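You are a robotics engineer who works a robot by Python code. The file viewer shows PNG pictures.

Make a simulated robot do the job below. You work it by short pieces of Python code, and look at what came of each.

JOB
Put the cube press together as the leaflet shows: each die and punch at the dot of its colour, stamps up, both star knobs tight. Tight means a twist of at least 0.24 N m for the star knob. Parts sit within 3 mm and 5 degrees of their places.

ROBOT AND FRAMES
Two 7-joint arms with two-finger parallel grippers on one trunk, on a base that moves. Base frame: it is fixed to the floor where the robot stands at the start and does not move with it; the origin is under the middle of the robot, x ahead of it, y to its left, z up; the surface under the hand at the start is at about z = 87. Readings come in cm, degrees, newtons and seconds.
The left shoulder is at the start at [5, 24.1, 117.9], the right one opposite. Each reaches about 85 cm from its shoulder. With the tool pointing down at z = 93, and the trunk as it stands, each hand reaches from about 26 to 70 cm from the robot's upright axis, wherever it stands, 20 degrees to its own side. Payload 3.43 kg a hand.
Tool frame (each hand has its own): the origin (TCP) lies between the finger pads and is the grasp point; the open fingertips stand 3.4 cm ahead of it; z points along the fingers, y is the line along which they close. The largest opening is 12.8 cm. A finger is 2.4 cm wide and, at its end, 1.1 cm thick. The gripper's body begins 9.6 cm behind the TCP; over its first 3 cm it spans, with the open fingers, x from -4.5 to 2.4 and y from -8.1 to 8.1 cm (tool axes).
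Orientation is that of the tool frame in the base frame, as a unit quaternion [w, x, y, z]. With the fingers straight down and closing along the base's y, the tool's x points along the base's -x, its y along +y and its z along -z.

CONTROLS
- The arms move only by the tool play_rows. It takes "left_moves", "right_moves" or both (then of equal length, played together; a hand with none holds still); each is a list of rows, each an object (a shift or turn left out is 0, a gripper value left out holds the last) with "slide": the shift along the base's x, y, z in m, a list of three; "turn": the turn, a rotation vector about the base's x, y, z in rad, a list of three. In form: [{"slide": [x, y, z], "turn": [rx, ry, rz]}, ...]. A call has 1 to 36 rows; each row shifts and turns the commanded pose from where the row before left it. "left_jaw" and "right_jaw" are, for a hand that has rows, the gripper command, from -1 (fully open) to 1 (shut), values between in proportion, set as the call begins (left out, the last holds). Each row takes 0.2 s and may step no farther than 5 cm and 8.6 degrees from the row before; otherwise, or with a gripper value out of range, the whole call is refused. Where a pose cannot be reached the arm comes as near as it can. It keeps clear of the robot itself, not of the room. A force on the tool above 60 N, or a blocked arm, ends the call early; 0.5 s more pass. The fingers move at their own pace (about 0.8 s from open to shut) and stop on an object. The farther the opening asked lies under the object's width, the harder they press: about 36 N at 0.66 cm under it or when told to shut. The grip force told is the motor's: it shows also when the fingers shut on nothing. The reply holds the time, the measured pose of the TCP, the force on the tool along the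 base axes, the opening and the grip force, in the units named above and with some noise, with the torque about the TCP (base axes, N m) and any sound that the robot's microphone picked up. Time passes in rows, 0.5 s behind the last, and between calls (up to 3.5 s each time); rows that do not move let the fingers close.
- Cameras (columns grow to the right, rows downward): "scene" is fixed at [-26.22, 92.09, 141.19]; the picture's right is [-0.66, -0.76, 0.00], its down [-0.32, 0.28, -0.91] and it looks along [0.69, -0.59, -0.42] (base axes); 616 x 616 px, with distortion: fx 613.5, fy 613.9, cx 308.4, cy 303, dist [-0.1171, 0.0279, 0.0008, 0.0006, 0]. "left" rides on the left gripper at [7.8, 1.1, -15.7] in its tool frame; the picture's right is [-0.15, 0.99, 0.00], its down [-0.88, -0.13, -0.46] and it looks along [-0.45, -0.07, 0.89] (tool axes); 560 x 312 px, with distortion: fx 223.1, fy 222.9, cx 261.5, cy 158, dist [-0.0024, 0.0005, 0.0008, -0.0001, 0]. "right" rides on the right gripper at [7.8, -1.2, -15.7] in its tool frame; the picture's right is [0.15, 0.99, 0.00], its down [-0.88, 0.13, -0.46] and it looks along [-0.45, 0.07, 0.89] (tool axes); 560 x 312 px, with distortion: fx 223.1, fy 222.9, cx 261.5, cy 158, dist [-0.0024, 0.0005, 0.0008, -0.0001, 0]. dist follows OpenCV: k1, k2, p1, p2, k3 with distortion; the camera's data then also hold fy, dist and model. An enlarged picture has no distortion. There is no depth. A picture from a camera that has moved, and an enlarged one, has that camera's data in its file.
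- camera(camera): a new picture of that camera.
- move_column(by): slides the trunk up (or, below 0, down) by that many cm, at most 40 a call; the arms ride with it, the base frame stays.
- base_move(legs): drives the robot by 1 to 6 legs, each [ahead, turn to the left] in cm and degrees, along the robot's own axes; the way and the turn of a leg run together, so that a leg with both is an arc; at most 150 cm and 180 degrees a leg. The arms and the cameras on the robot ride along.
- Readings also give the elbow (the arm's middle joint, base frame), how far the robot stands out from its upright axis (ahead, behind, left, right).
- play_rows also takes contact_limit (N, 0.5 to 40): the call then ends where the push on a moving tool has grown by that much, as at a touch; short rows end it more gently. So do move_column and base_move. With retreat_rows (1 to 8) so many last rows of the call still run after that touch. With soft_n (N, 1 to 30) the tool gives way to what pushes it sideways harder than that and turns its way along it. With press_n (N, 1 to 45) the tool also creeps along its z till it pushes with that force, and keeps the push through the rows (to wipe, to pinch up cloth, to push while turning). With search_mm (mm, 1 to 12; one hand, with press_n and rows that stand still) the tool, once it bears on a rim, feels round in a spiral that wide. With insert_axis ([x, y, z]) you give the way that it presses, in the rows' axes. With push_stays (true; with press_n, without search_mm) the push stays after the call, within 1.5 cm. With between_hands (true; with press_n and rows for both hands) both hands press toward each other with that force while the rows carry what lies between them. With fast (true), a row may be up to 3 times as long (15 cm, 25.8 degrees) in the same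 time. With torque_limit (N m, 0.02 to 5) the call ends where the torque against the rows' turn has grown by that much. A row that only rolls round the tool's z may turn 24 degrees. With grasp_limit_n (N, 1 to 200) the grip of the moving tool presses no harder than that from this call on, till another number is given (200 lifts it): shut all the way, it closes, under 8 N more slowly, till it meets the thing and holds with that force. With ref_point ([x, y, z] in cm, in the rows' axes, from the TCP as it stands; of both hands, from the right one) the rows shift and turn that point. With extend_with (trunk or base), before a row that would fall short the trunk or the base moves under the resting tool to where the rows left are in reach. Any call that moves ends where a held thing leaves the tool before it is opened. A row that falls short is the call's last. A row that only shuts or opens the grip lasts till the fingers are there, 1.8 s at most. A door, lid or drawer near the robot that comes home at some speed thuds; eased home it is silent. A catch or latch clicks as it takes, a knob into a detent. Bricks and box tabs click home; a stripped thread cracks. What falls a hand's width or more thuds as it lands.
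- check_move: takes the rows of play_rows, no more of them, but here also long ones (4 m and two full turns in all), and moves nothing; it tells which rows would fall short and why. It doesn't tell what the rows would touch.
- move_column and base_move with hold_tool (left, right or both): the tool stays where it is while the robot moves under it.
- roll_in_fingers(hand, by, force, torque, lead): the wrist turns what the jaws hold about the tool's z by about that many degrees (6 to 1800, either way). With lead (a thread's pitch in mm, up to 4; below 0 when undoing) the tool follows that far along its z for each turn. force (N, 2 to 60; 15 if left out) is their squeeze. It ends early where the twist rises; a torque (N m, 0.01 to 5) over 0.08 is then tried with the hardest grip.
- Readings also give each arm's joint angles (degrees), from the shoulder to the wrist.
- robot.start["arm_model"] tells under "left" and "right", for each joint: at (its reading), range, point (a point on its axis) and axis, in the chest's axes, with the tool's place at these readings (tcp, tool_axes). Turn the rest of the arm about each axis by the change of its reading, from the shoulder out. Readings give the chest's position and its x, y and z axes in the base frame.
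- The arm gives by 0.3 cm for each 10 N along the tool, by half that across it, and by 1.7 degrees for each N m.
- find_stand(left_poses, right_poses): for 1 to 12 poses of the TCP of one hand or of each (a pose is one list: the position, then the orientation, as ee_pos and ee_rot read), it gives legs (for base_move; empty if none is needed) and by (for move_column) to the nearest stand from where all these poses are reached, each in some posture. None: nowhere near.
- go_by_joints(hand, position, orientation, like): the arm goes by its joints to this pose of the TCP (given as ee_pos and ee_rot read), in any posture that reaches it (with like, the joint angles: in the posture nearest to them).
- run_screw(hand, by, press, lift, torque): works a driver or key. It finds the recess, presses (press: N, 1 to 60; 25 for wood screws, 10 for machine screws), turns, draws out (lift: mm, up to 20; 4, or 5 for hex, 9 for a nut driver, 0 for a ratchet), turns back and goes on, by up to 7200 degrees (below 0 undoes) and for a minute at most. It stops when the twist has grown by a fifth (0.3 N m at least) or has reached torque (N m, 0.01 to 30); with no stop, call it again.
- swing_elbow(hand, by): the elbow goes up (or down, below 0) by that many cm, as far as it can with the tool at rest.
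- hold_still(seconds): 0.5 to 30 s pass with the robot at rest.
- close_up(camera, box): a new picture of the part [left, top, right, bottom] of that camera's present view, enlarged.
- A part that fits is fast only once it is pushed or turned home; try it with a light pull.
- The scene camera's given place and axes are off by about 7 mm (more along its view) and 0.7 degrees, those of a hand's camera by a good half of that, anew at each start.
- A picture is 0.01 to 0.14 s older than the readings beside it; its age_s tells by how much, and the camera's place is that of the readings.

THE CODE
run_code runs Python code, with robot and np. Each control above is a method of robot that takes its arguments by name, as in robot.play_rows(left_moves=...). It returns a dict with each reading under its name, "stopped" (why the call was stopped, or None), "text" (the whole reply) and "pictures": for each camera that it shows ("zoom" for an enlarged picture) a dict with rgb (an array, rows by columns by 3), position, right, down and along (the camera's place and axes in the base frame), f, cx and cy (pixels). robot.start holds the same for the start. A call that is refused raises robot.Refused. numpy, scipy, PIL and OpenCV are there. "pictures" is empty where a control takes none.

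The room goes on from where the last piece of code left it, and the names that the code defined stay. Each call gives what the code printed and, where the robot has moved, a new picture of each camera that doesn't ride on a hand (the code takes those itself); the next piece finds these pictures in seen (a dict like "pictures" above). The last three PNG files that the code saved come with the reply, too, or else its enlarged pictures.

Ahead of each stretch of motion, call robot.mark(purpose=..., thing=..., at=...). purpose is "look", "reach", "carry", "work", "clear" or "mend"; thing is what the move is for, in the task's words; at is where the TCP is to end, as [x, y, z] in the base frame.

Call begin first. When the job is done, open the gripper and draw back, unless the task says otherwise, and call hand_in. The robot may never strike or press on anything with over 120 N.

Request:
begin()

```text
The code runs in /workdir/runs/start0.
time_s: 0.0
left_ee_pos: [23.78, 28.67, 122.69]
left_ee_rot: [0.0, 0.0, 1.0, 0.0]
left_force: [1.9, 0.1, 0.0]
left_wrist_torque: [0.01, 0.0, 0.03]
left_gripper_width: 12.81
left_grasp_force: 0.1
left_joint angles: [13.1, 129.0, 31.9, 118.8, -32.5, 102.9, -137.0]
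left_elbow: [1.96, 47.29, 138.1]
right_ee_pos: [30.44, 1.21, 117.09]
right_ee_rot: [0.0, 0.0, 1.0, 0.001]
right_force: [0.1, -0.9, 0.0]
right_wrist_torque: [0.0, -0.02, 0.0]
right_gripper_width: 12.8
right_grasp_force: 0.0
right_joint angles: [118.8, 10.6, -76.1, 99.4, -58.2, 102.3, -84.0]
right_elbow: [31.81, -27.87, 133.23]
trunk travel left (down, up): [-35.0, 5.1]
robot x, y, heading: [0.19, -0.25, -0.1]
stands out: [38.1, 28.0, 55.0, 33.3]
chest position: [-0.01, -0.0, 117.81]
chest axes: [[1.0, 0.0, 0.0], [0.0, 1.0, 0.0], [0.0, 0.0, 1.0]]
at 0 s; pictures: scene
```

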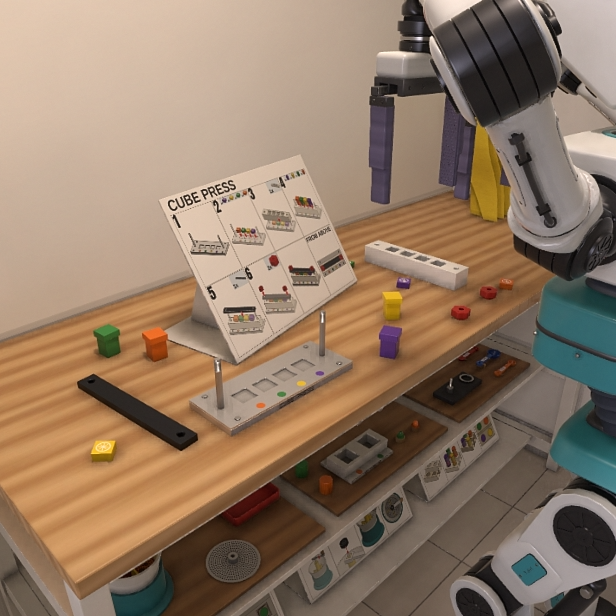

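```python
from PIL import Image
import json
def save(p,name,scale=1):
    im=Image.fromarray(np.asarray(p['rgb']).astype(np.uint8))
    if scale!=1: im=im.resize((int(im.width*scale),int(im.height*scale)),Image.LANCZOS)
    im.save(name)
print({k:(v if k not in('pictures',) else list(v.keys())) for k,v in robot.start.items()})
r=robot.close_up(camera='scene',box=[150,145,370,365]); z=r['pictures']['zoom']; print({k:v for k,v in z.items() if k!='rgb'}, z['rgb'].shape)
save(z,'leaf.png')
L=robot.camera(camera='left')['pictures']['left']; save(L,'L.png',2)
R=robot.camera(camera='right')['pictures']['right']; save(R,'R.png',2)
print({k:v for k,v in L.items() if k!='rgb'});print({k:v for k,v in R.items() if k!='rgb'})
```

```text
{'stopped': None, 'text': 'time_s: 0.0\nleft_ee_pos: [23.78, 28.67, 122.69]\nleft_ee_rot: [0.0, 0.0, 1.0, 0.0]\nleft_force: [1.9, 0.1, 0.0]\nleft_wrist_torque: [0.01, 0.0, 0.03]\nleft_gripper_width: 12.81\nleft_grasp_force: 0.1\nleft_joint angles: [13.1, 129.0, 31.9, 118.8, -32.5, 102.9, -137.0]\nleft_elbow: [1.96, 47.29, 138.1]\nright_ee_pos: [30.44, 1.21, 117.09]\nright_ee_rot: [0.0, 0.0, 1.0, 0.001]\nright_force: [0.1, -0.9, 0.0]\nright_wrist_torque: [0.0, -0.02, 0.0]\nright_gripper_width: 12.8\nright_grasp_force: 0.0\nright_joint angles: [118.8, 10.6, -76.1, 99.4, -58.2, 102.3, -84.0]\nright_elbow: [31.81, -27.87, 133.23]\ntrunk travel left (down, up): [-35.0, 5.1]\nrobot x, y, heading: [0.19, -0.25, -0.1]\nstands out: [38.1, 28.0, 55.0, 33.3]\nchest position: [-0.01, -0.0, 117.81]\nchest axes: [[1.0, 0.0, 0.0], [0.0, 1.0, 0.0], [0.0, 0.0, 1.0]]', 'time_s': 0.0, 'left_ee_pos': [23.78, 28.67, 122.69], 'left_ee_rot': [0.0, 0.0, 1.0, 0.0], 'left_force': [1.9, 0.1, 0.0], 'left_wrist_torque': [0.01, 0.0, 0.03], 'left_gripper_width': 12.81, 'left_grasp_force':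 0.1, 'left_joint angles': [13.1, 129.0, 31.9, 118.8, -32.5, 102.9, -137.0], 'left_elbow': [1.96, 47.29, 138.1], 'right_ee_pos': [30.44, 1.21, 117.09], 'right_ee_rot': [0.0, 0.0, 1.0, 0.001], 'right_force': [0.1, -0.9, 0.0], 'right_wrist_torque': [0.0, -0.02, 0.0], 'right_gripper_width': 12.8, 'right_grasp_force': 0.0, 'right_joint angles': [118.8, 10.6, -76.1, 99.4, -58.2, 102.3, -84.0], 'right_elbow': [31.81, -27.87, 133.23], 'trunk travel left (down, up)': [-35.0, 5.1], 'robot x, y, heading': [0.19, -0.25, -0.1], 'stands out': [38.1, 28.0, 55.0, 33.3], 'chest position': [-0.01, -0.0, 117.81], 'chest axes': [[1.0, 0.0, 0.0], [0.0, 1.0, 0.0], [0.0, 0.0, 1.0]], 'pictures': ['scene', 'right', 'left'], 'arm_model': {'left': {'at': [13.09, 129.03, 31.86, 118.76, -32.46, 102.9, -136.95], 'range': [[-66.0, 170.0], [-23.0, 147.0], [-147.0, 147.0], [2.0, 144.0], [-164.0, 164.0], [-115.0, 115.0], [-172.0, 172.0]], 'point': [[5.0, 17.67, 0.0], [5.0, 24.11, 0.0], [3.67, 31.34, 5.7], [2.05, 47.53, 20.2], [9.35, 42.19, 23.99], [23.88, 28.62, 28.55], [23.88, 28.62, 23.05]], 'axis': [[0.0, -1.0, 0.0], [0.974, 0.0, 0.2264], [0.1426, -0.7768, -0.6134], [0.6635, 0.5349, -0.5232], [-0.7125, 0.6651, -0.2236], [0.6824, 0.731, 0.0], [-0.0002, 0.0002, 1.0]], 'slides': [False, False, False, False, False, False, False], 'tcp': [23.88, 28.62, 4.95], 'tool_axes': [[-1.0, -0.0002, -0.0002], [-0.0002, 1.0, -0.0002], [0.0002, -0.0002, -1.0]]}, 'right': {'at': [118.8, 10.57, -76.13, 99.41, -58.17, 102.29, -84.0], 'range': [[-66.0, 170.0], [-23.0, 147.0], [-147.0, 147.0], [2.0, 144.0], [-164.0, 164.0], [-115.0, 115.0], [-172.0, 172.0]], 'point': [[5.0, -17.68, 0.0], [5.0, -24.12, 0.0], [13.01, -25.82, 4.4], [31.79, -27.89, 15.27], [32.53, -18.62, 18.36], [30.47, 1.2, 22.74], [30.48, 1.21, 17.24]], 'axis':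 [[0.0, -1.0, 0.0], [0.4817, 0.0, -0.8763], [0.8614, -0.1834, 0.4736], [-0.5062, -0.2357, 0.8296], [-0.1008, 0.9715, 0.2145], [-0.9947, -0.1031, -0.0005], [0.0003, 0.0018, -1.0]], 'slides': [False, False, False, False, False, False, False], 'tcp': [30.48, 1.25, -0.86], 'tool_axes': [[-1.0, 0.0015, -0.0003], [0.0015, 1.0, 0.0018], [0.0003, 0.0018, -1.0]]}}}
{'position': array([-26.22,  92.09, 141.19]), 'right': array([-0.6552, -0.7555,  0.    ]), 'down': array([-0.3177,  0.2755, -0.9073]), 'along': array([ 0.6854, -0.5944, -0.4205]), 'f': 1693.1, 'cx': 444.5, 'cy': 443.3, 'age_s': 0.022} (616, 616, 3)
{'position': array([ 16.17,  29.73, 138.6 ]), 'right': array([1.454e-01, 9.894e-01, 8.000e-04]), 'down': array([ 0.8802, -0.1297,  0.4565]), 'along': array([ 0.4517, -0.0657, -0.8897]), 'f': 223.1, 'cx': 261.5, 'cy': 158.0, 'fy': 222.9, 'dist': array([-0.0024,  0.0005,  0.0008, -0.0001,  0.    ]), 'model': 'radial', 'age_s': 0.025}
{'position': array([2.2640e+01, 3.0000e-02, 1.3258e+02]), 'right': array([-1.450e-01,  9.894e-01,  1.000e-04]), 'down': array([0.8803, 0.1289, 0.4566]), 'along': array([ 0.4518,  0.0663, -0.8897]), 'f': 223.1, 'cx': 261.5, 'cy': 158.0, 'fy': 222.9, 'dist': array([-0.0024,  0.0005,  0.0008, -0.0001,  0.    ]), 'model': 'radial', 'age_s': 0.052}
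at 0 s; pictures: leaf.png, L.png, R.png
```

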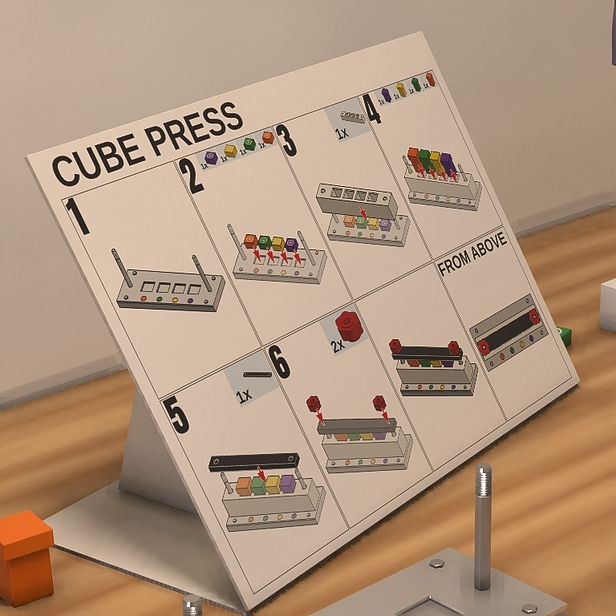

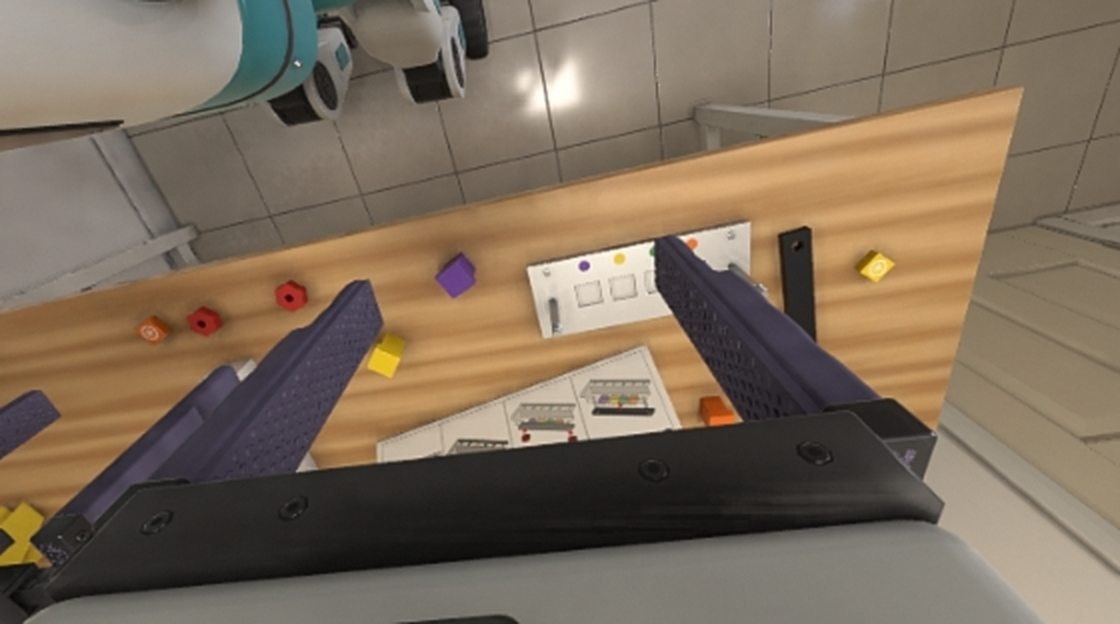

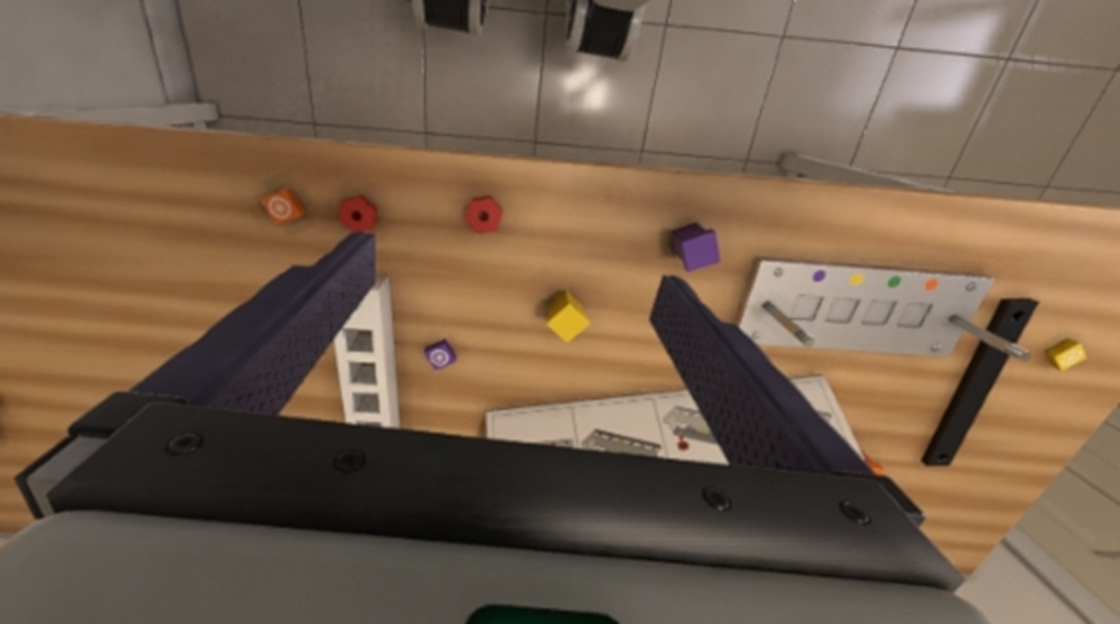

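```python
S0=robot.start['pictures']['scene']; L0=L; R0=R
def zoom(cam,box,name=None,scale=1):
    z=robot.close_up(camera=cam,box=box)['pictures']['zoom']
    if name: save(z,name,scale)
    return z
a=zoom('scene',[180,185,280,285],'a.png',1.6)
b=zoom('scene',[250,160,350,260],'b.png',1.6)
c=zoom('scene',[205,245,305,345],'c.png',1.6)
```

```text
at 0 s; pictures: a.png, b.png, c.png
```

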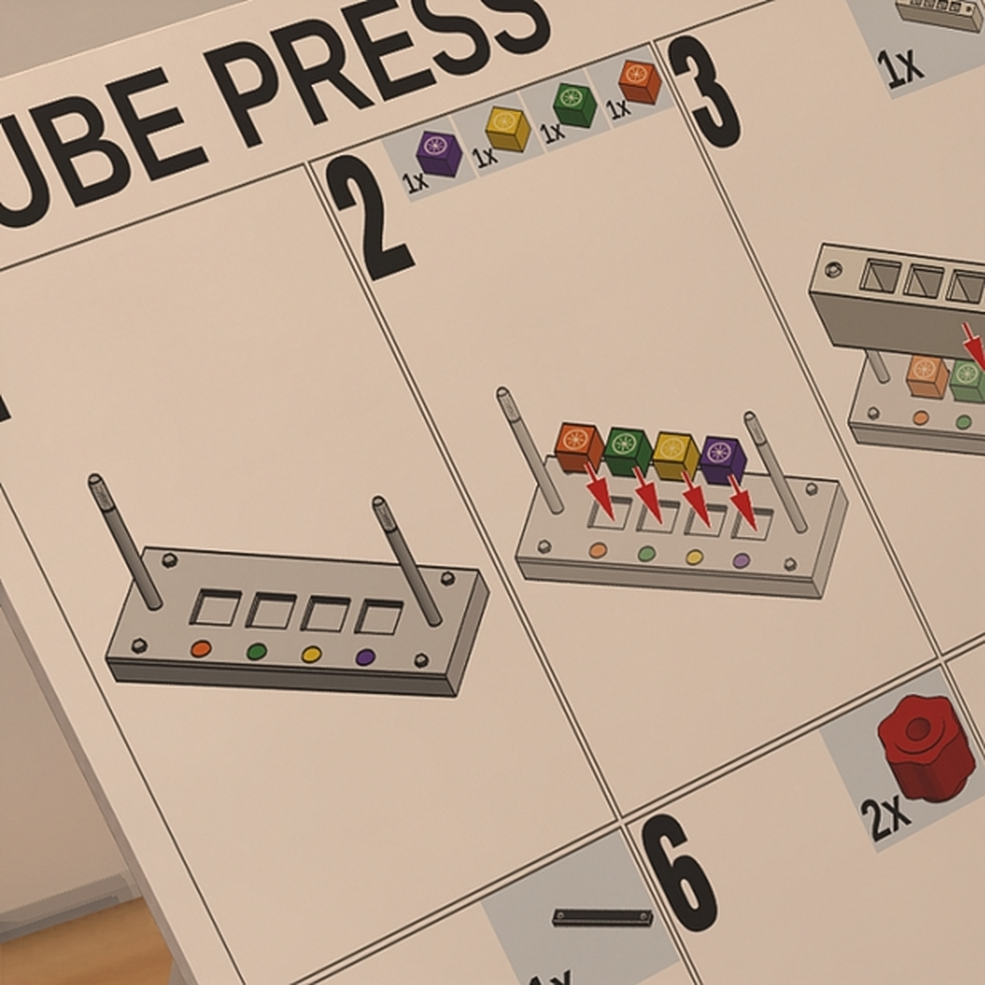

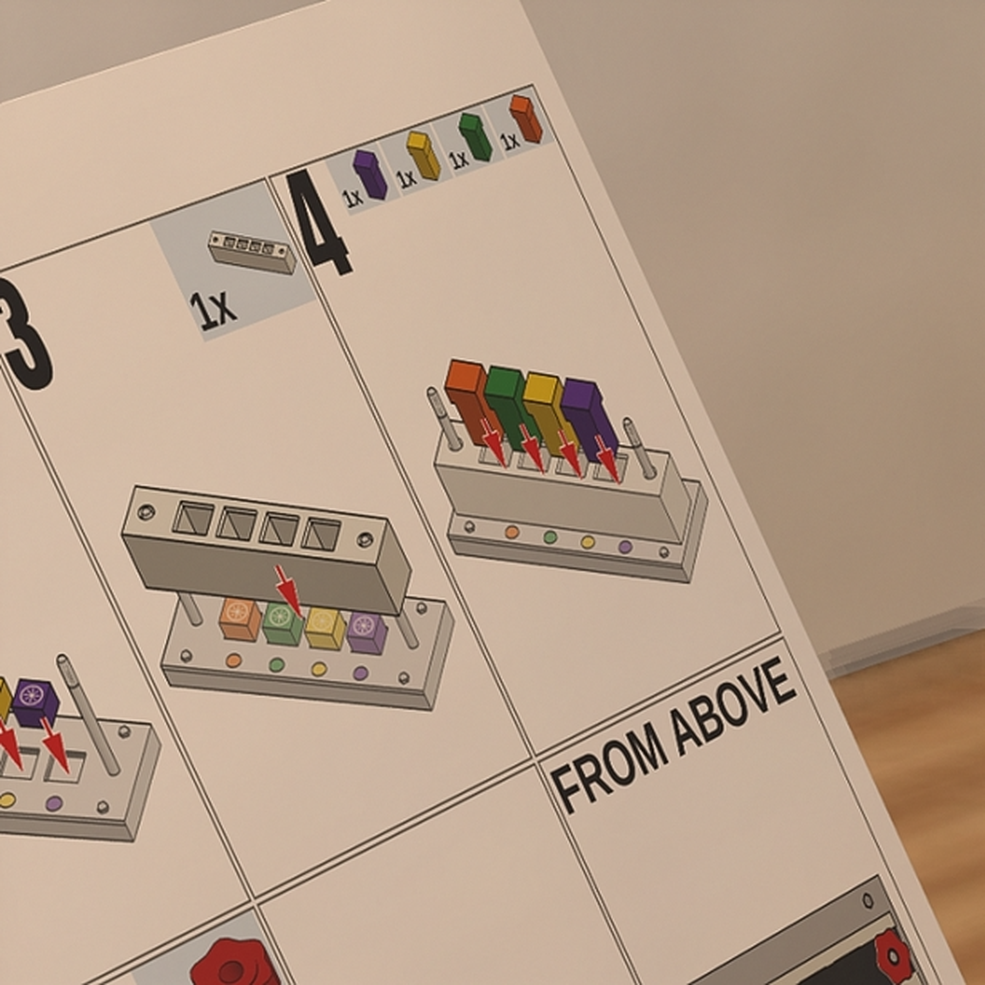

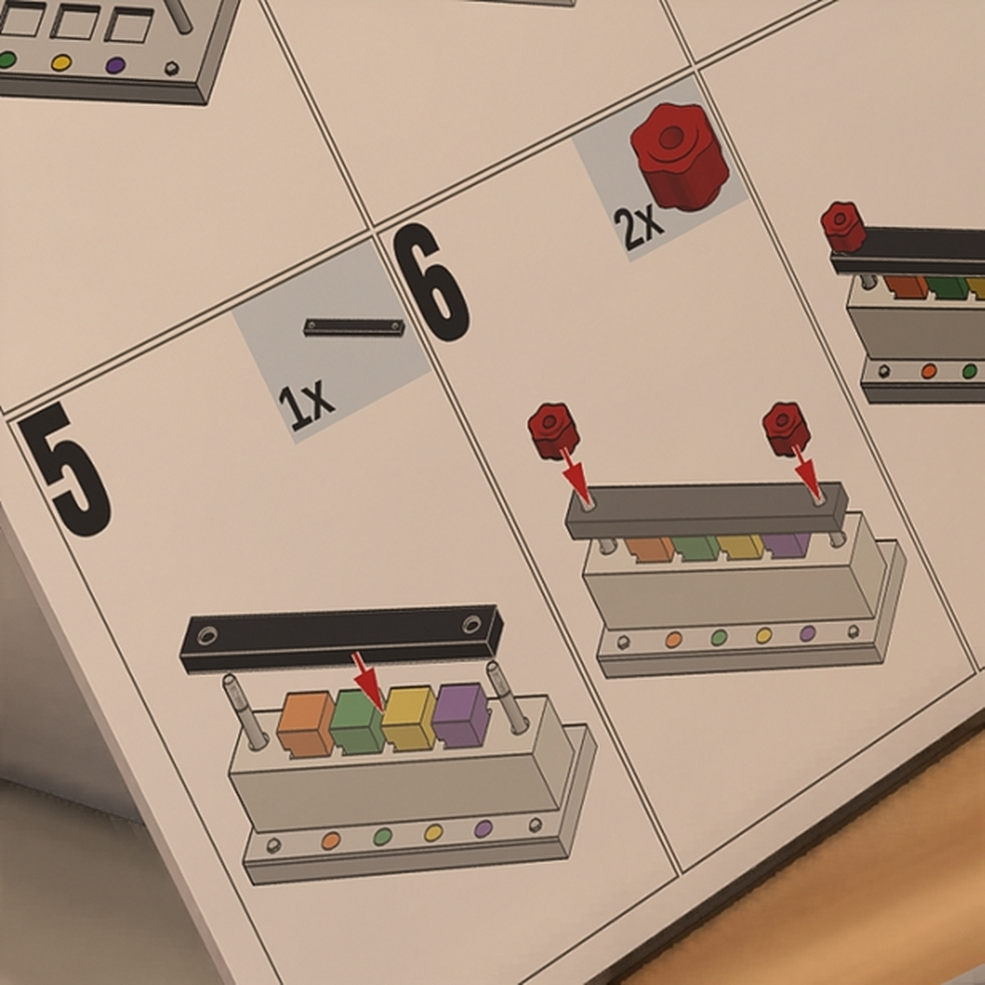

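```python
d=zoom('scene',[270,215,370,315],'a.png',1.6)
zb=zoom('scene',[180,280,360,460],'b.png',1.6)
zr=zoom('scene',[345,205,525,385],'c.png',1.6)
```

```text
at 0 s; pictures: a.png, b.png, c.png
```

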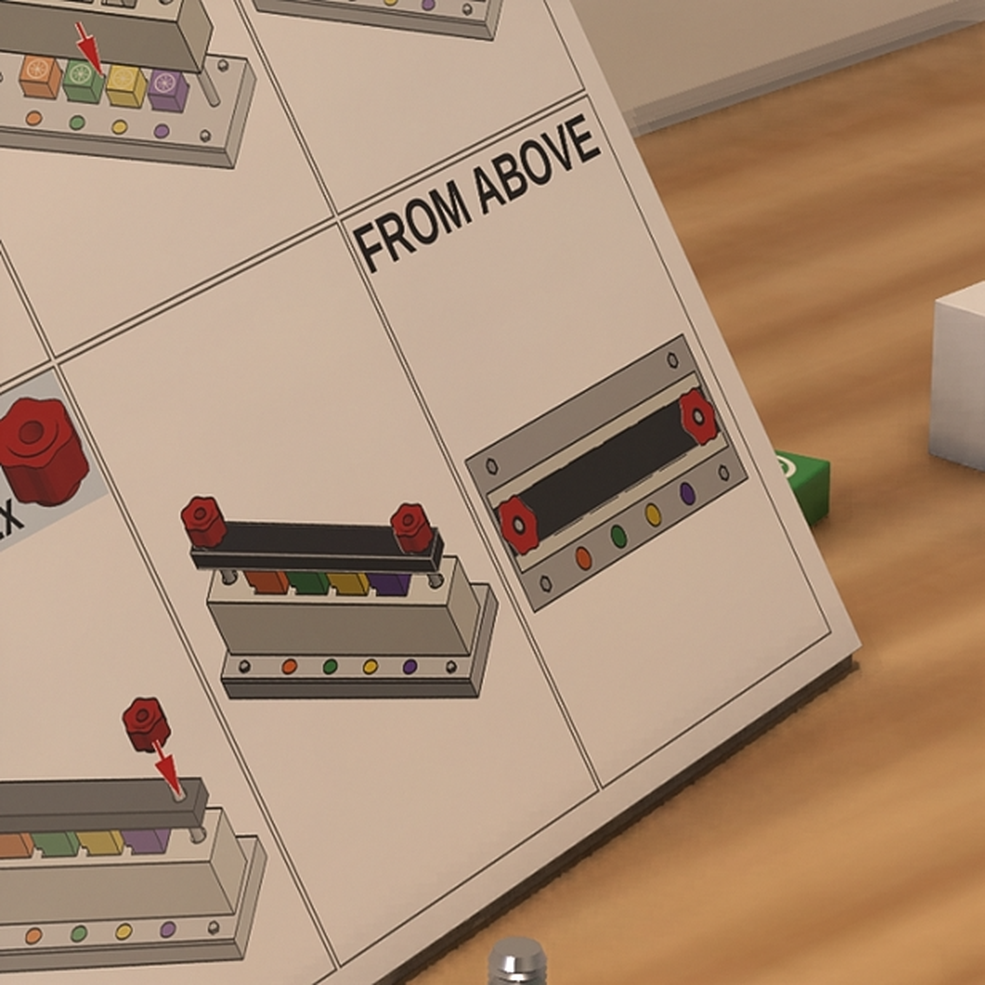

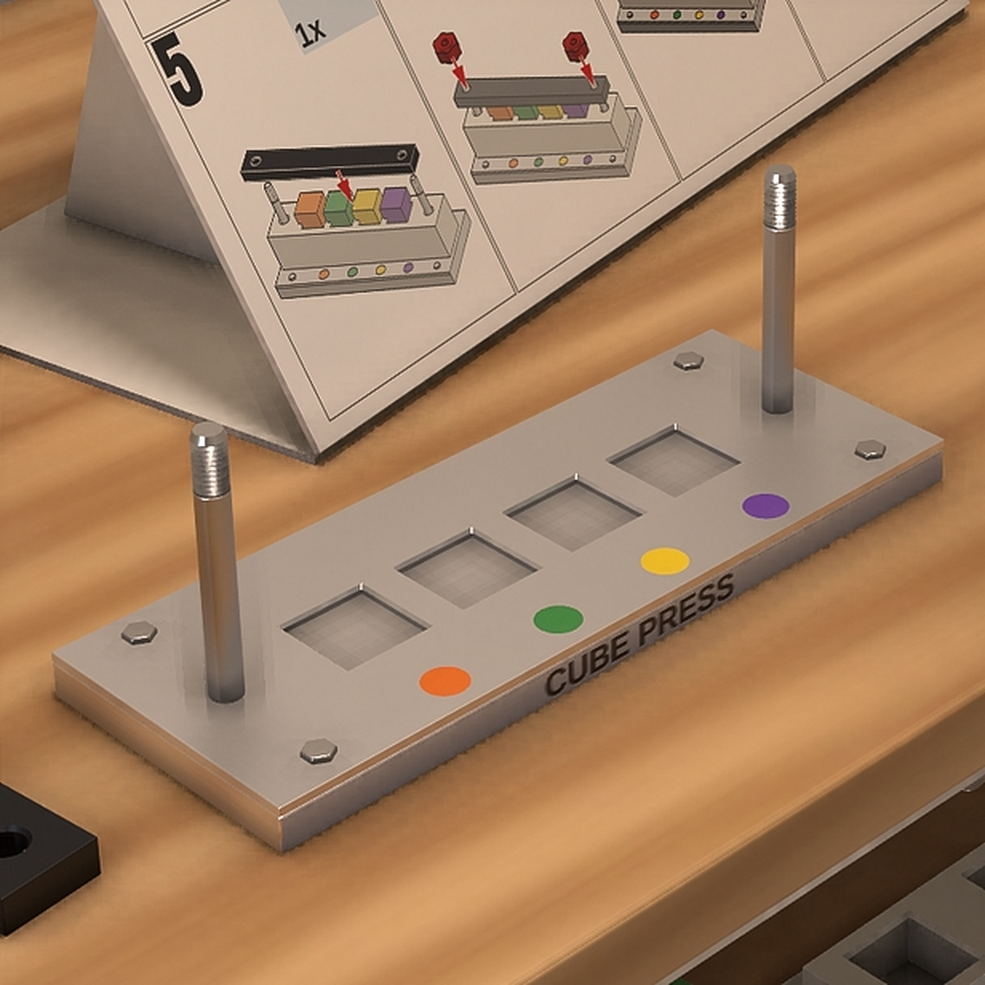

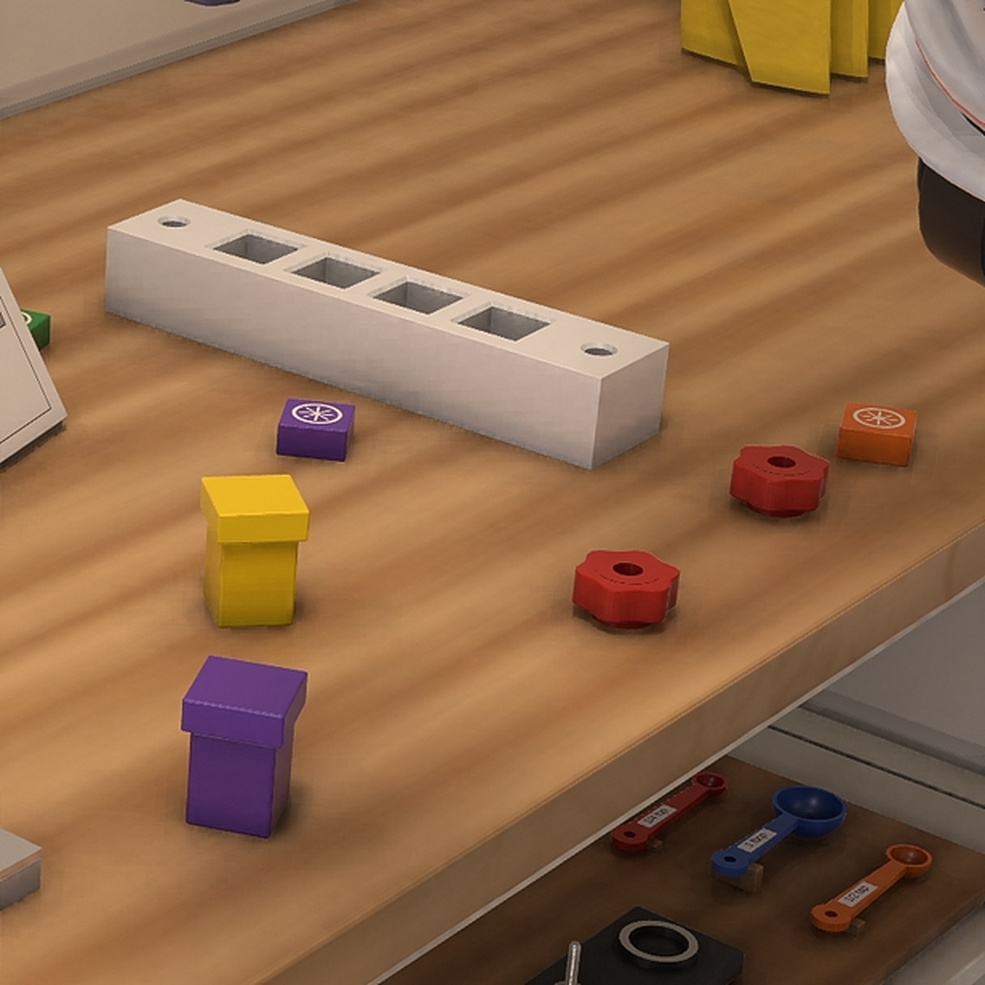

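```python
zl=zoom('scene',[60,305,220,465],'a.png',1.6)
r1=zoom('right',[120,80,260,220],'b.png',1.6)
r2=zoom('right',[365,100,545,240],'c.png',1.6)
for z in (zl,r1,r2): print(z['rgb'].shape,{k:v for k,v in z.items() if k!='rgb'})
```

```text
(616, 616, 3) {'position': array([-26.22,  92.09, 141.19]), 'right': array([-0.6552, -0.7555,  0.    ]), 'down': array([-0.3177,  0.2755, -0.9073]), 'along': array([ 0.6854, -0.5944, -0.4205]), 'f': 2265.1, 'cx': 943.2, 'cy': -2.7, 'age_s': 0.022}
(312, 560, 3) {'position': array([2.2640e+01, 3.0000e-02, 1.3258e+02]), 'right': array([-1.450e-01,  9.894e-01,  1.000e-04]), 'down': array([0.8803, 0.1289, 0.4566]), 'along': array([ 0.4518,  0.0663, -0.8897]), 'f': 495.6, 'cx': 439.1, 'cy': 173.9, 'age_s': 0.052}
(312, 560, 3) {'position': array([2.2640e+01, 3.0000e-02, 1.3258e+02]), 'right': array([-1.450e-01,  9.894e-01,  1.000e-04]), 'down': array([0.8803, 0.1289, 0.4566]), 'along': array([ 0.4518,  0.0663, -0.8897]), 'f': 495.1, 'cx': -107.3, 'cy': 129.7, 'age_s': 0.052}
at 0 s; pictures: a.png, b.png, c.png
```

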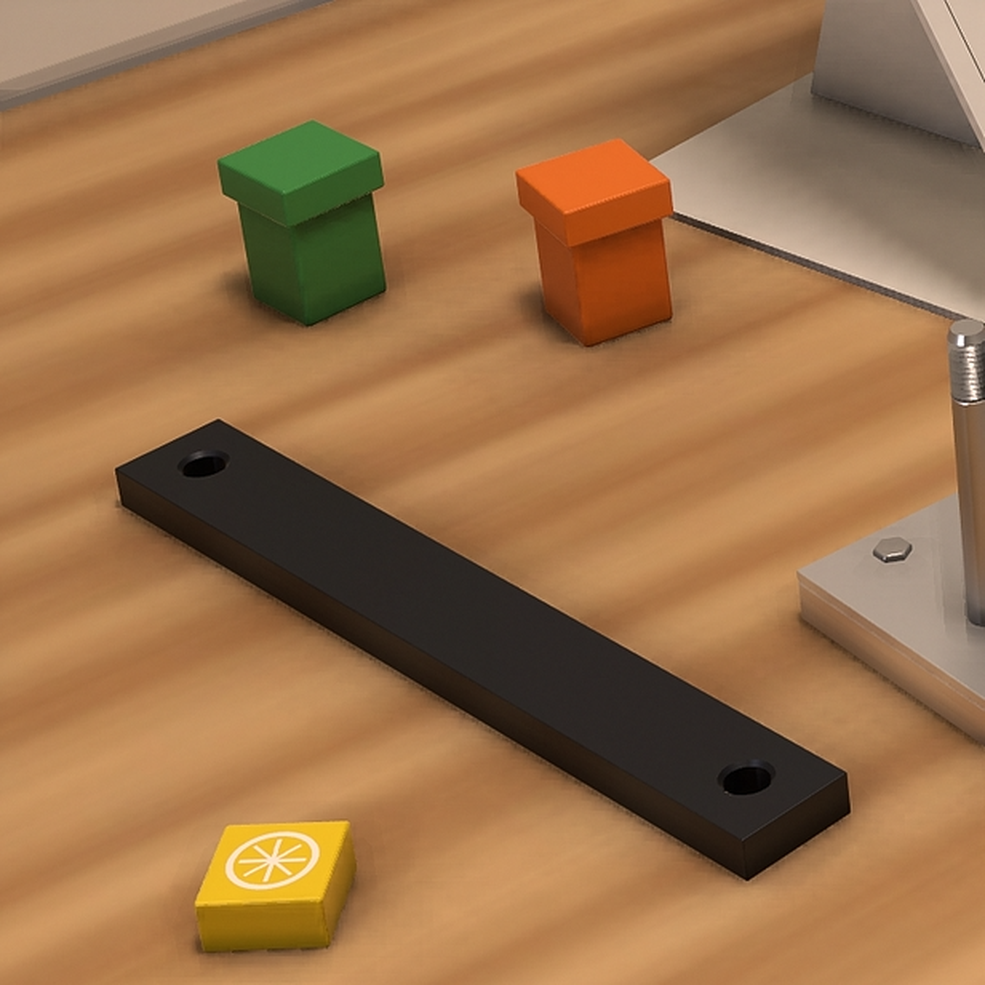

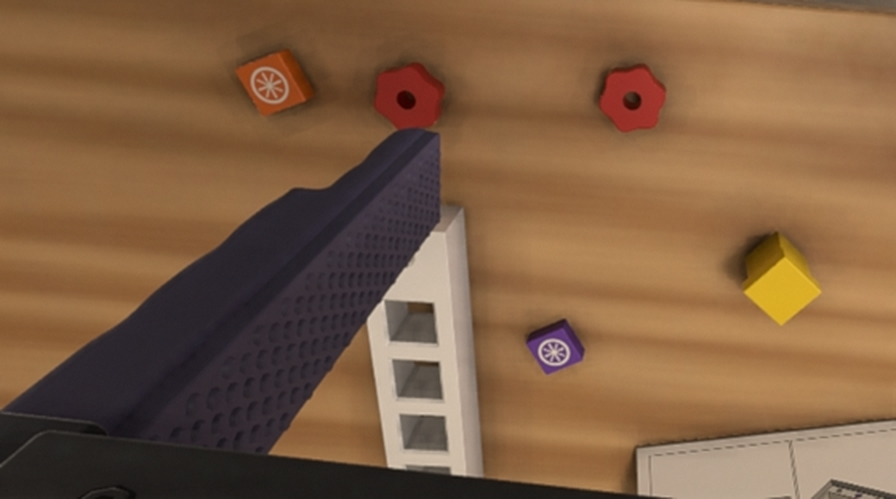

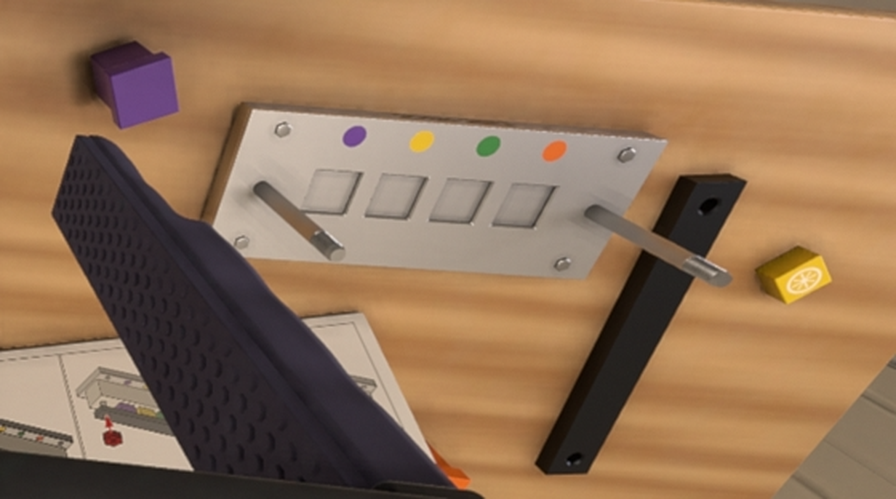

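```python
import cv2
from scipy.spatial.transform import Rotation as Rot
np.set_printoptions(precision=2,suppress=True,linewidth=160)
def nrm(p,u,v):
    f=p['f']; fy=p.get('fy',f)
    if 'dist' in p and p['dist'] is not None:
        K=np.array([[f,0,p['cx']],[0,fy,p['cy']],[0,0,1.]])
        q=cv2.undistortPoints(np.array([[[u,v]]],float),K,np.array(p['dist'],float))[0,0]
        return q
    return np.array([(u-p['cx'])/f,(v-p['cy'])/fy])
def ray(p,u,v):
    x,y=nrm(p,u,v)
    d=x*np.array(p['right'])+y*np.array(p['down'])+np.array(p['along'])
    return np.array(p['position'],float),d/np.linalg.norm(d)
def onz(p,u,v,z,s=1):
    o,d=ray(p,(u+.5)/s-.5,(v+.5)/s-.5); return o+d*(z-o[2])/d[2]
def tri(obs):
    A=np.zeros((3,3));b=np.zeros(3);rs=[]
    for p,u,v,s in obs:
        o,d=ray(p,(u+.5)/s-.5,(v+.5)/s-.5);M=np.eye(3)-np.outer(d,d);A+=M;b+=M@o;rs.append((o,M))
    X=np.linalg.solve(A,b);return X,np.array([np.linalg.norm(M@(X-o)) for o,M in rs])
s=1.6
print('dots')
for n,a_,b_,c_ in [('pur',(765,506),(354,136),(584,266)),('yel',(664,561),(421,141),(619,259)),('gre',(558,619),(488,146),None),('ora',(444,681),(554,151),None)]:
    o=[(zb,*a_,s),(r2,*b_,s)]
    if c_: o.append((L0,*c_,2))
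    print(n,*tri(o))
print('postR top',*tri([(zb,780,170,s),(r2,337,253,s)]))
print('postL top',*tri([(zb,208,429,s),(r2,724,280,s)]))
print('die pur',*tri([(zr,317,413,s),(r1,554,352,s)]))
print('die ora',*tri([(zr,879,417,s),(r1,269,85,s),(L0,149,331,2)]))
print('die yel',*tri([(zl,272,860,s),(r2,804,279,s),(L0,878,267,2)]))
print('knobA',*tri([(zr,628,569,s),(r1,632,100,s),(L0,288,297,2)]))
print('knobB',*tri([(zr,782,462,s),(r1,406,100,s),(L0,201,323,2)]))
print('punch yel',*tri([(zr,255,494,s),(r1,782,285,s)]))
print('punch pur',*tri([(zr,245,686,s),(r2,143,92,s)]))
print('bar hole near',*tri([(zl,747,777,s),(r2,709,206,s),(L0,798,245,2)]))
print('bar hole far',*tri([(zl,203,463,s),(r2,574,460,s)]))
print('punch gre',onz(zl,300,157,91.3,s),'ora',onz(zl,593,177,91.3,s))
print('block',onz(zr,173,222,90.2,s),onz(zr,599,350,90.2,s), onz(zr,592,468,87,s),onz(zr,104,311,87,s))
print('green die',onz(d,785,467,88,s), onz(d,830,460,88,s))
print('leaflet',[onz(S0,*q,87) for q in [(235,362),(357,282),(166,337)]])
```

```text
dots
pur [36.32 34.29 88.5 ] [1.07 0.71 0.37]
yel [36.06 38.5  88.43] [1.06 0.71 0.36]
gre [35.94 42.79 88.42] [0.86 0.86]
ora [35.68 47.04 88.35] [0.86 0.86]
postR top [40.55 30.21 96.79] [0.96 0.96]
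postL top [39.11 51.95 96.59] [0.89 0.89]
die pur [52.68 -5.15 88.94] [1.07 1.07]
die ora [ 36.66 -20.94  89.8 ] [1.1  0.82 0.55]
die yel [41.81 69.48 87.94] [1.05 0.79 0.33]
knobA [34.74 -1.71 89.63] [1.11 0.73 0.45]
knobB [ 36.42 -13.73  89.92] [1.06 0.78 0.46]
punch yel [44.17  8.2  92.06] [1.17 1.17]
punch pur [34.8  19.31 91.91] [0.94 0.94]
bar hole near [37.66 59.6  87.82] [1.01 0.7  0.38]
bar hole far [59.59 63.77 87.78] [0.92 0.92]
punch gre [70.13 56.36 91.3 ] ora [63.23 50.36 91.3 ]
block [ 71.96 -15.76  90.2 ] [ 49.14 -17.48  90.2 ] [ 46.02 -13.37  87.  ] [ 71.75 -11.15  87.  ]
green die [71.58 -5.92 88.  ] [71.2  -7.09 88.  ]
leaflet [array([52.03, 41.18, 87.  ]), array([63.44, -0.27, 87.  ]), array([68.21, 45.79, 87.  ])]
at 0 s; pictures: none, as the robot has not moved
```

```python
import time
t0=time.time()
for i in range(4):
    r=robot.camera(camera='left'); p=r['pictures']['left']
    print(np.round(p['position'],3).tolist(),np.round(p['along'],4).tolist(),[k for k in r.keys()] if i==0 else '')
print(r['text'], time.time()-t0)
print('wheels',onz(R0,450,30,5,2),onz(R0,605,55,5,2),onz(L0,440,100,5,2),onz(L0,300,122,5,2))
print('table edge',onz(R0,0,116,87,2),onz(R0,1119,208,87,2),onz(L0,1022,88,87,2),onz(L0,0,312,87,2))
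print('legs',onz(R0,215,110,0,2),onz(R0,790,160,0,2),onz(L0,700,110,0,2))
# rectify the leaflet
def to_zoom(z0,z1,uv):
    u,v=uv; x=(u-z0['cx'])/z0['f'];y=(v-z0['cy'])/z0['f']; return [x*z1['f']+z1['cx'],y*z1['f']+z1['cy']]
zleaf=zoom('scene',[150,145,370,365])
src=[(25,155),(421,31),(579,384),(247,611)]
W,H=2970,2100
def rect(zz):
    Hm=cv2.getPerspectiveTransform(np.float32([to_zoom(zleaf,zz,q) for q in src]),np.float32([(0,0),(W,0),(W,H),(0,H)]))
    return cv2.warpPerspective(np.asarray(zz['rgb']),Hm,(W,H),flags=cv2.INTER_CUBIC)
Image.fromarray(rect(c)[1150:2050,50:1500]).save('a.png')
Image.fromarray(rect(b)[250:1150,1500:2950]).save('b.png')
Image.fromarray(rect(d)[1150:2050,1500:2950]).save('c.png')
```

```text
[16.17, 29.73, 138.6] [0.4517, -0.0657, -0.8897] ['stopped', 'text', 'taken', 'pictures']
[16.17, 29.73, 138.6] [0.4517, -0.0657, -0.8897] 
[16.17, 29.73, 138.6] [0.4517, -0.0657, -0.8897] 
[16.17, 29.73, 138.6] [0.4517, -0.0657, -0.8897] 
taken 3.002816677093506
wheels [ 12.79 -19.37   5.  ] [12.47 18.93  5.  ] [15.72  7.14  5.  ] [ 15.41 -32.22   5.  ]
table edge [ 31.96 -48.04  87.  ] [24.52 61.9  87.  ] [23.56 80.71 87.  ] [ 31.77 -40.97  87.  ]
legs [ 39.86 -81.66   0.  ] [29.6  77.39  0.  ] [28.84 78.38  0.  ]
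at 0 s; pictures: a.png, b.png, c.png
```

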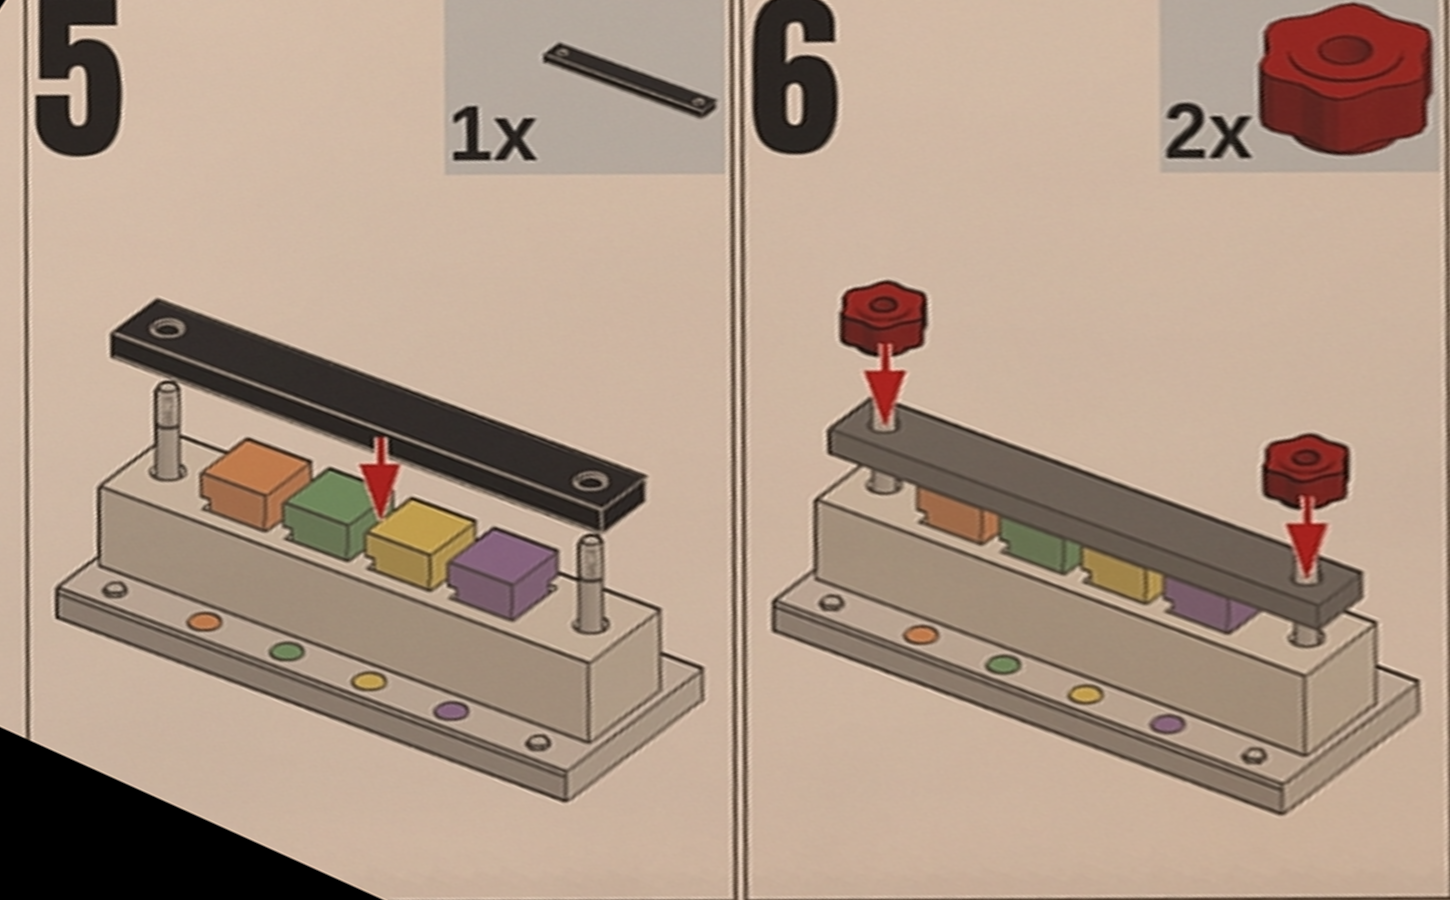

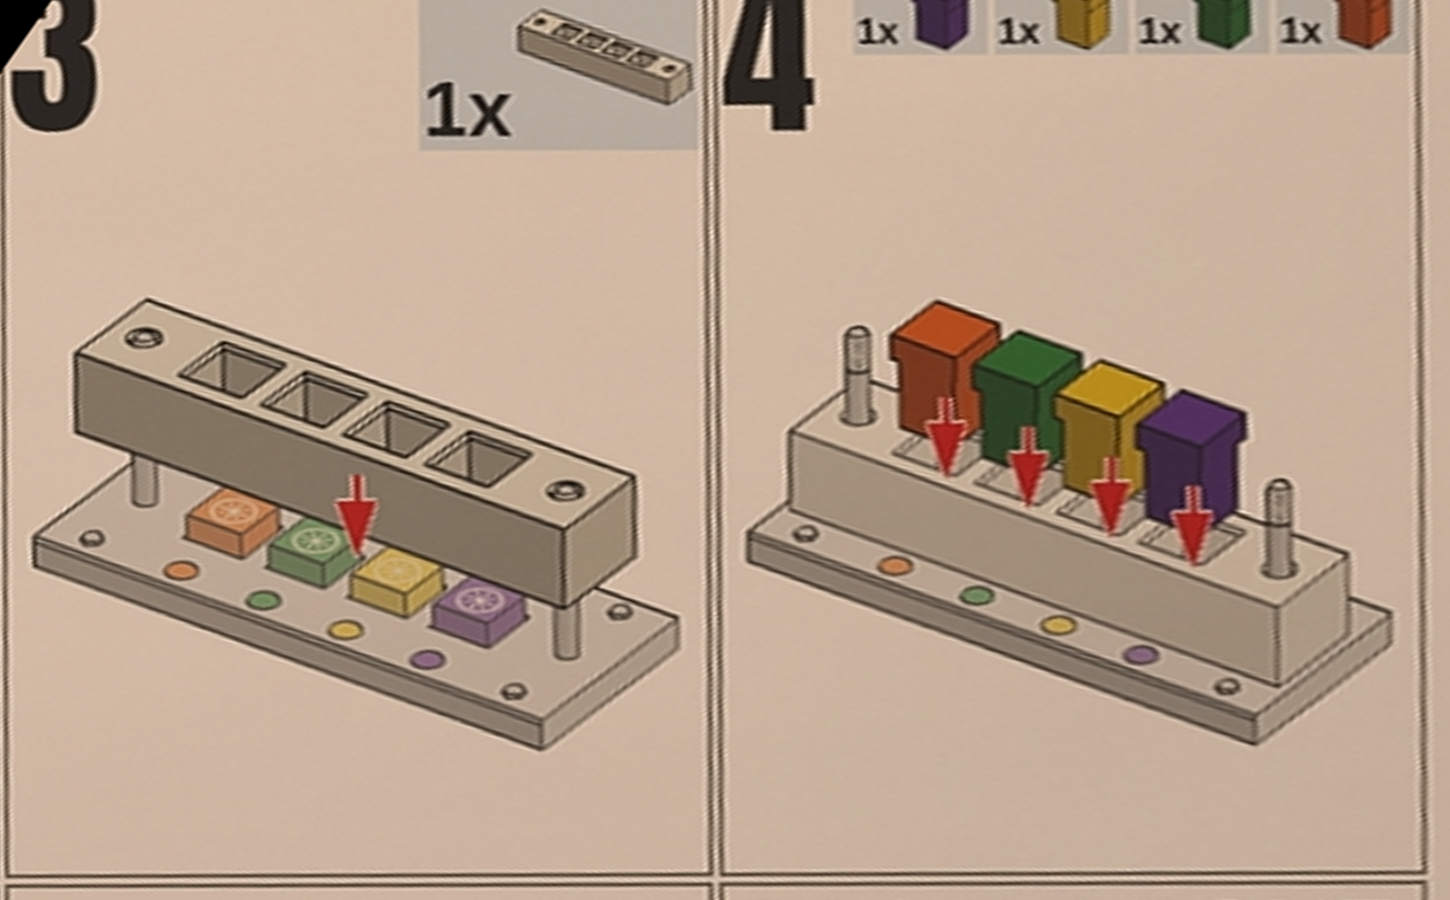

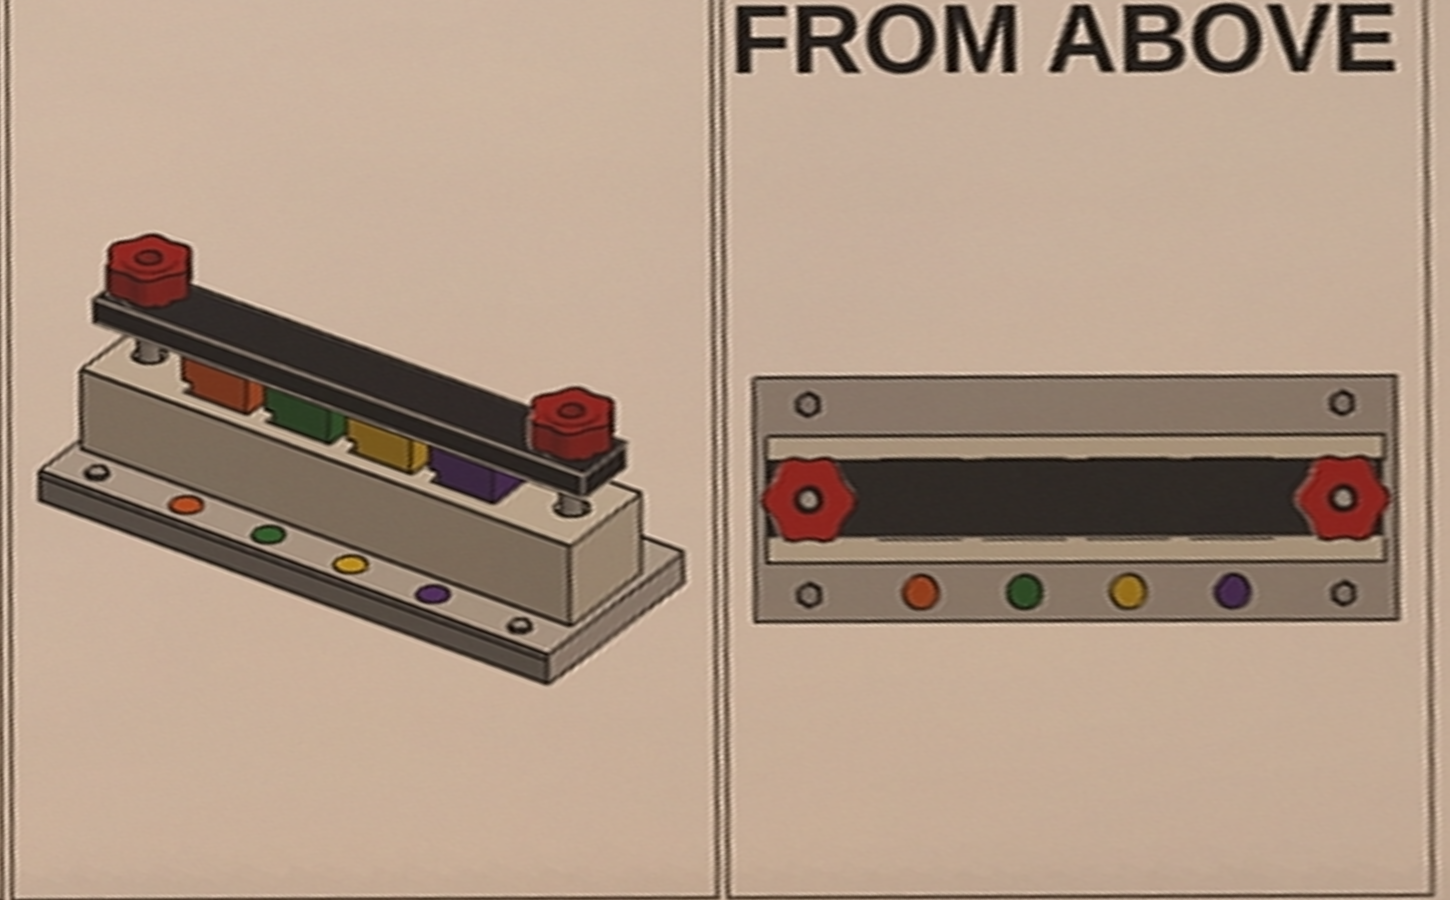

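```python
def Rdown(yaw,tilt=0):
    # yaw 0: closing along base y, tool x along -x. tilt>0: fingers lean away from the camera side (about tool y)
    R0_=np.array([[-1,0,0],[0,1,0],[0,0,-1.]])
    return Rot.from_euler('z',yaw,degrees=True).as_matrix()@Rot.from_euler('y',-tilt,degrees=True).as_matrix()@R0_
def quat(Rm):
    q=Rot.from_matrix(Rm).as_quat(); return [float(q[3]),float(q[0]),float(q[1]),float(q[2])]
def q2R(q): return Rot.from_quat([q[1],q[2],q[3],q[0]]).as_matrix()
def pose(p,yaw,tilt=0): return [float(x) for x in p]+quat(Rdown(yaw,tilt))
P=[pose((42,69.5,90.6),0),pose((70,56.4,93),0),pose((71.5,-5.5,90.6),0),pose((60.5,-16.6,91),0),pose((36.7,-21,90.6),0),pose((40,41,92),-86),pose((40,41,104),-86),pose((48.6,61.7,90.6),10)]
r=robot.find_stand(left_poses=P); print(r['text'])
PL=[pose((42,69.5,90.6),0),pose((70,56.4,93),0),pose((40,41,92),-86),pose((48.6,61.7,90.6),10)]
PR=[pose((71.5,-5.5,90.6),0),pose((60.5,-16.6,91),0),pose((36.7,-21,90.6),0),pose((40,47,92),94),pose((40,41,104),94)]
r=robot.find_stand(left_poses=PL,right_poses=PR); print(r['text'])
for uv in [(535,335),(533,355),(545,290),(553,440),(450,595),(567,140)]:
    o,dd=ray(S0,*uv); t=-(o[:2]@dd[:2])/(dd[:2]@dd[:2]); X=o+t*dd; print(uv,X,np.linalg.norm(X[:2]))
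for uv in [(318,30),(300,82),(240,100),(100,122),(350,40),(440,50)]:
    print(uv,[onz(L0,*uv,z,2)[:2] for z in (110,100,90,80,50)])
zoom('scene',[420,100,616,616],'a.png',1.5);
```

```text
legs: [[0.0, 45.0], [10.61, 0.0], [0.0, -105.0]]
by: -10.0
legs: None
by: None
(535, 335) [15.23  7.46 95.27] 16.958364832231865
(533, 355) [15.03  7.31 91.57] 16.714569560994637
(545, 290) [ 14.96   7.26 103.27] 16.629493660509358
(553, 440) [ 9.97  4.1  75.43] 10.78357916652228
(450, 595) [20.57 12.02 32.72] 23.829542858992006
(567, 140) [ 15.2    7.44 126.57] 16.919703679827272
(318, 30) [array([11.76, 19.14]), array([10.21, 15.43]), array([ 8.67, 11.73]), array([7.13, 8.02]), array([ 2.49, -3.09])]
(300, 82) [array([14.01, 17.24]), array([13.25, 12.88]), array([12.5 ,  8.51]), array([11.74,  4.14]), array([ 9.47, -8.95])]
(240, 100) [array([14.38, 13.48]), array([13.75,  7.79]), array([13.13,  2.11]), array([12.5 , -3.58]), array([ 10.63, -20.63])]
(100, 122) [array([14.27,  4.81]), array([13.61, -3.9 ]), array([ 12.94, -12.62]), array([ 12.28, -21.33]), array([ 10.29, -47.47])]
(350, 40) [array([12.46, 20.7 ]), array([11.16, 17.55]), array([ 9.86, 14.39]), array([ 8.56, 11.24]), array([4.67, 1.77])]
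(440, 50) [array([13.64, 25.47]), array([12.75, 23.98]), array([11.87, 22.48]), array([10.98, 20.99]), array([ 8.33, 16.52])]
at 0 s; pictures: scene, a.png
```

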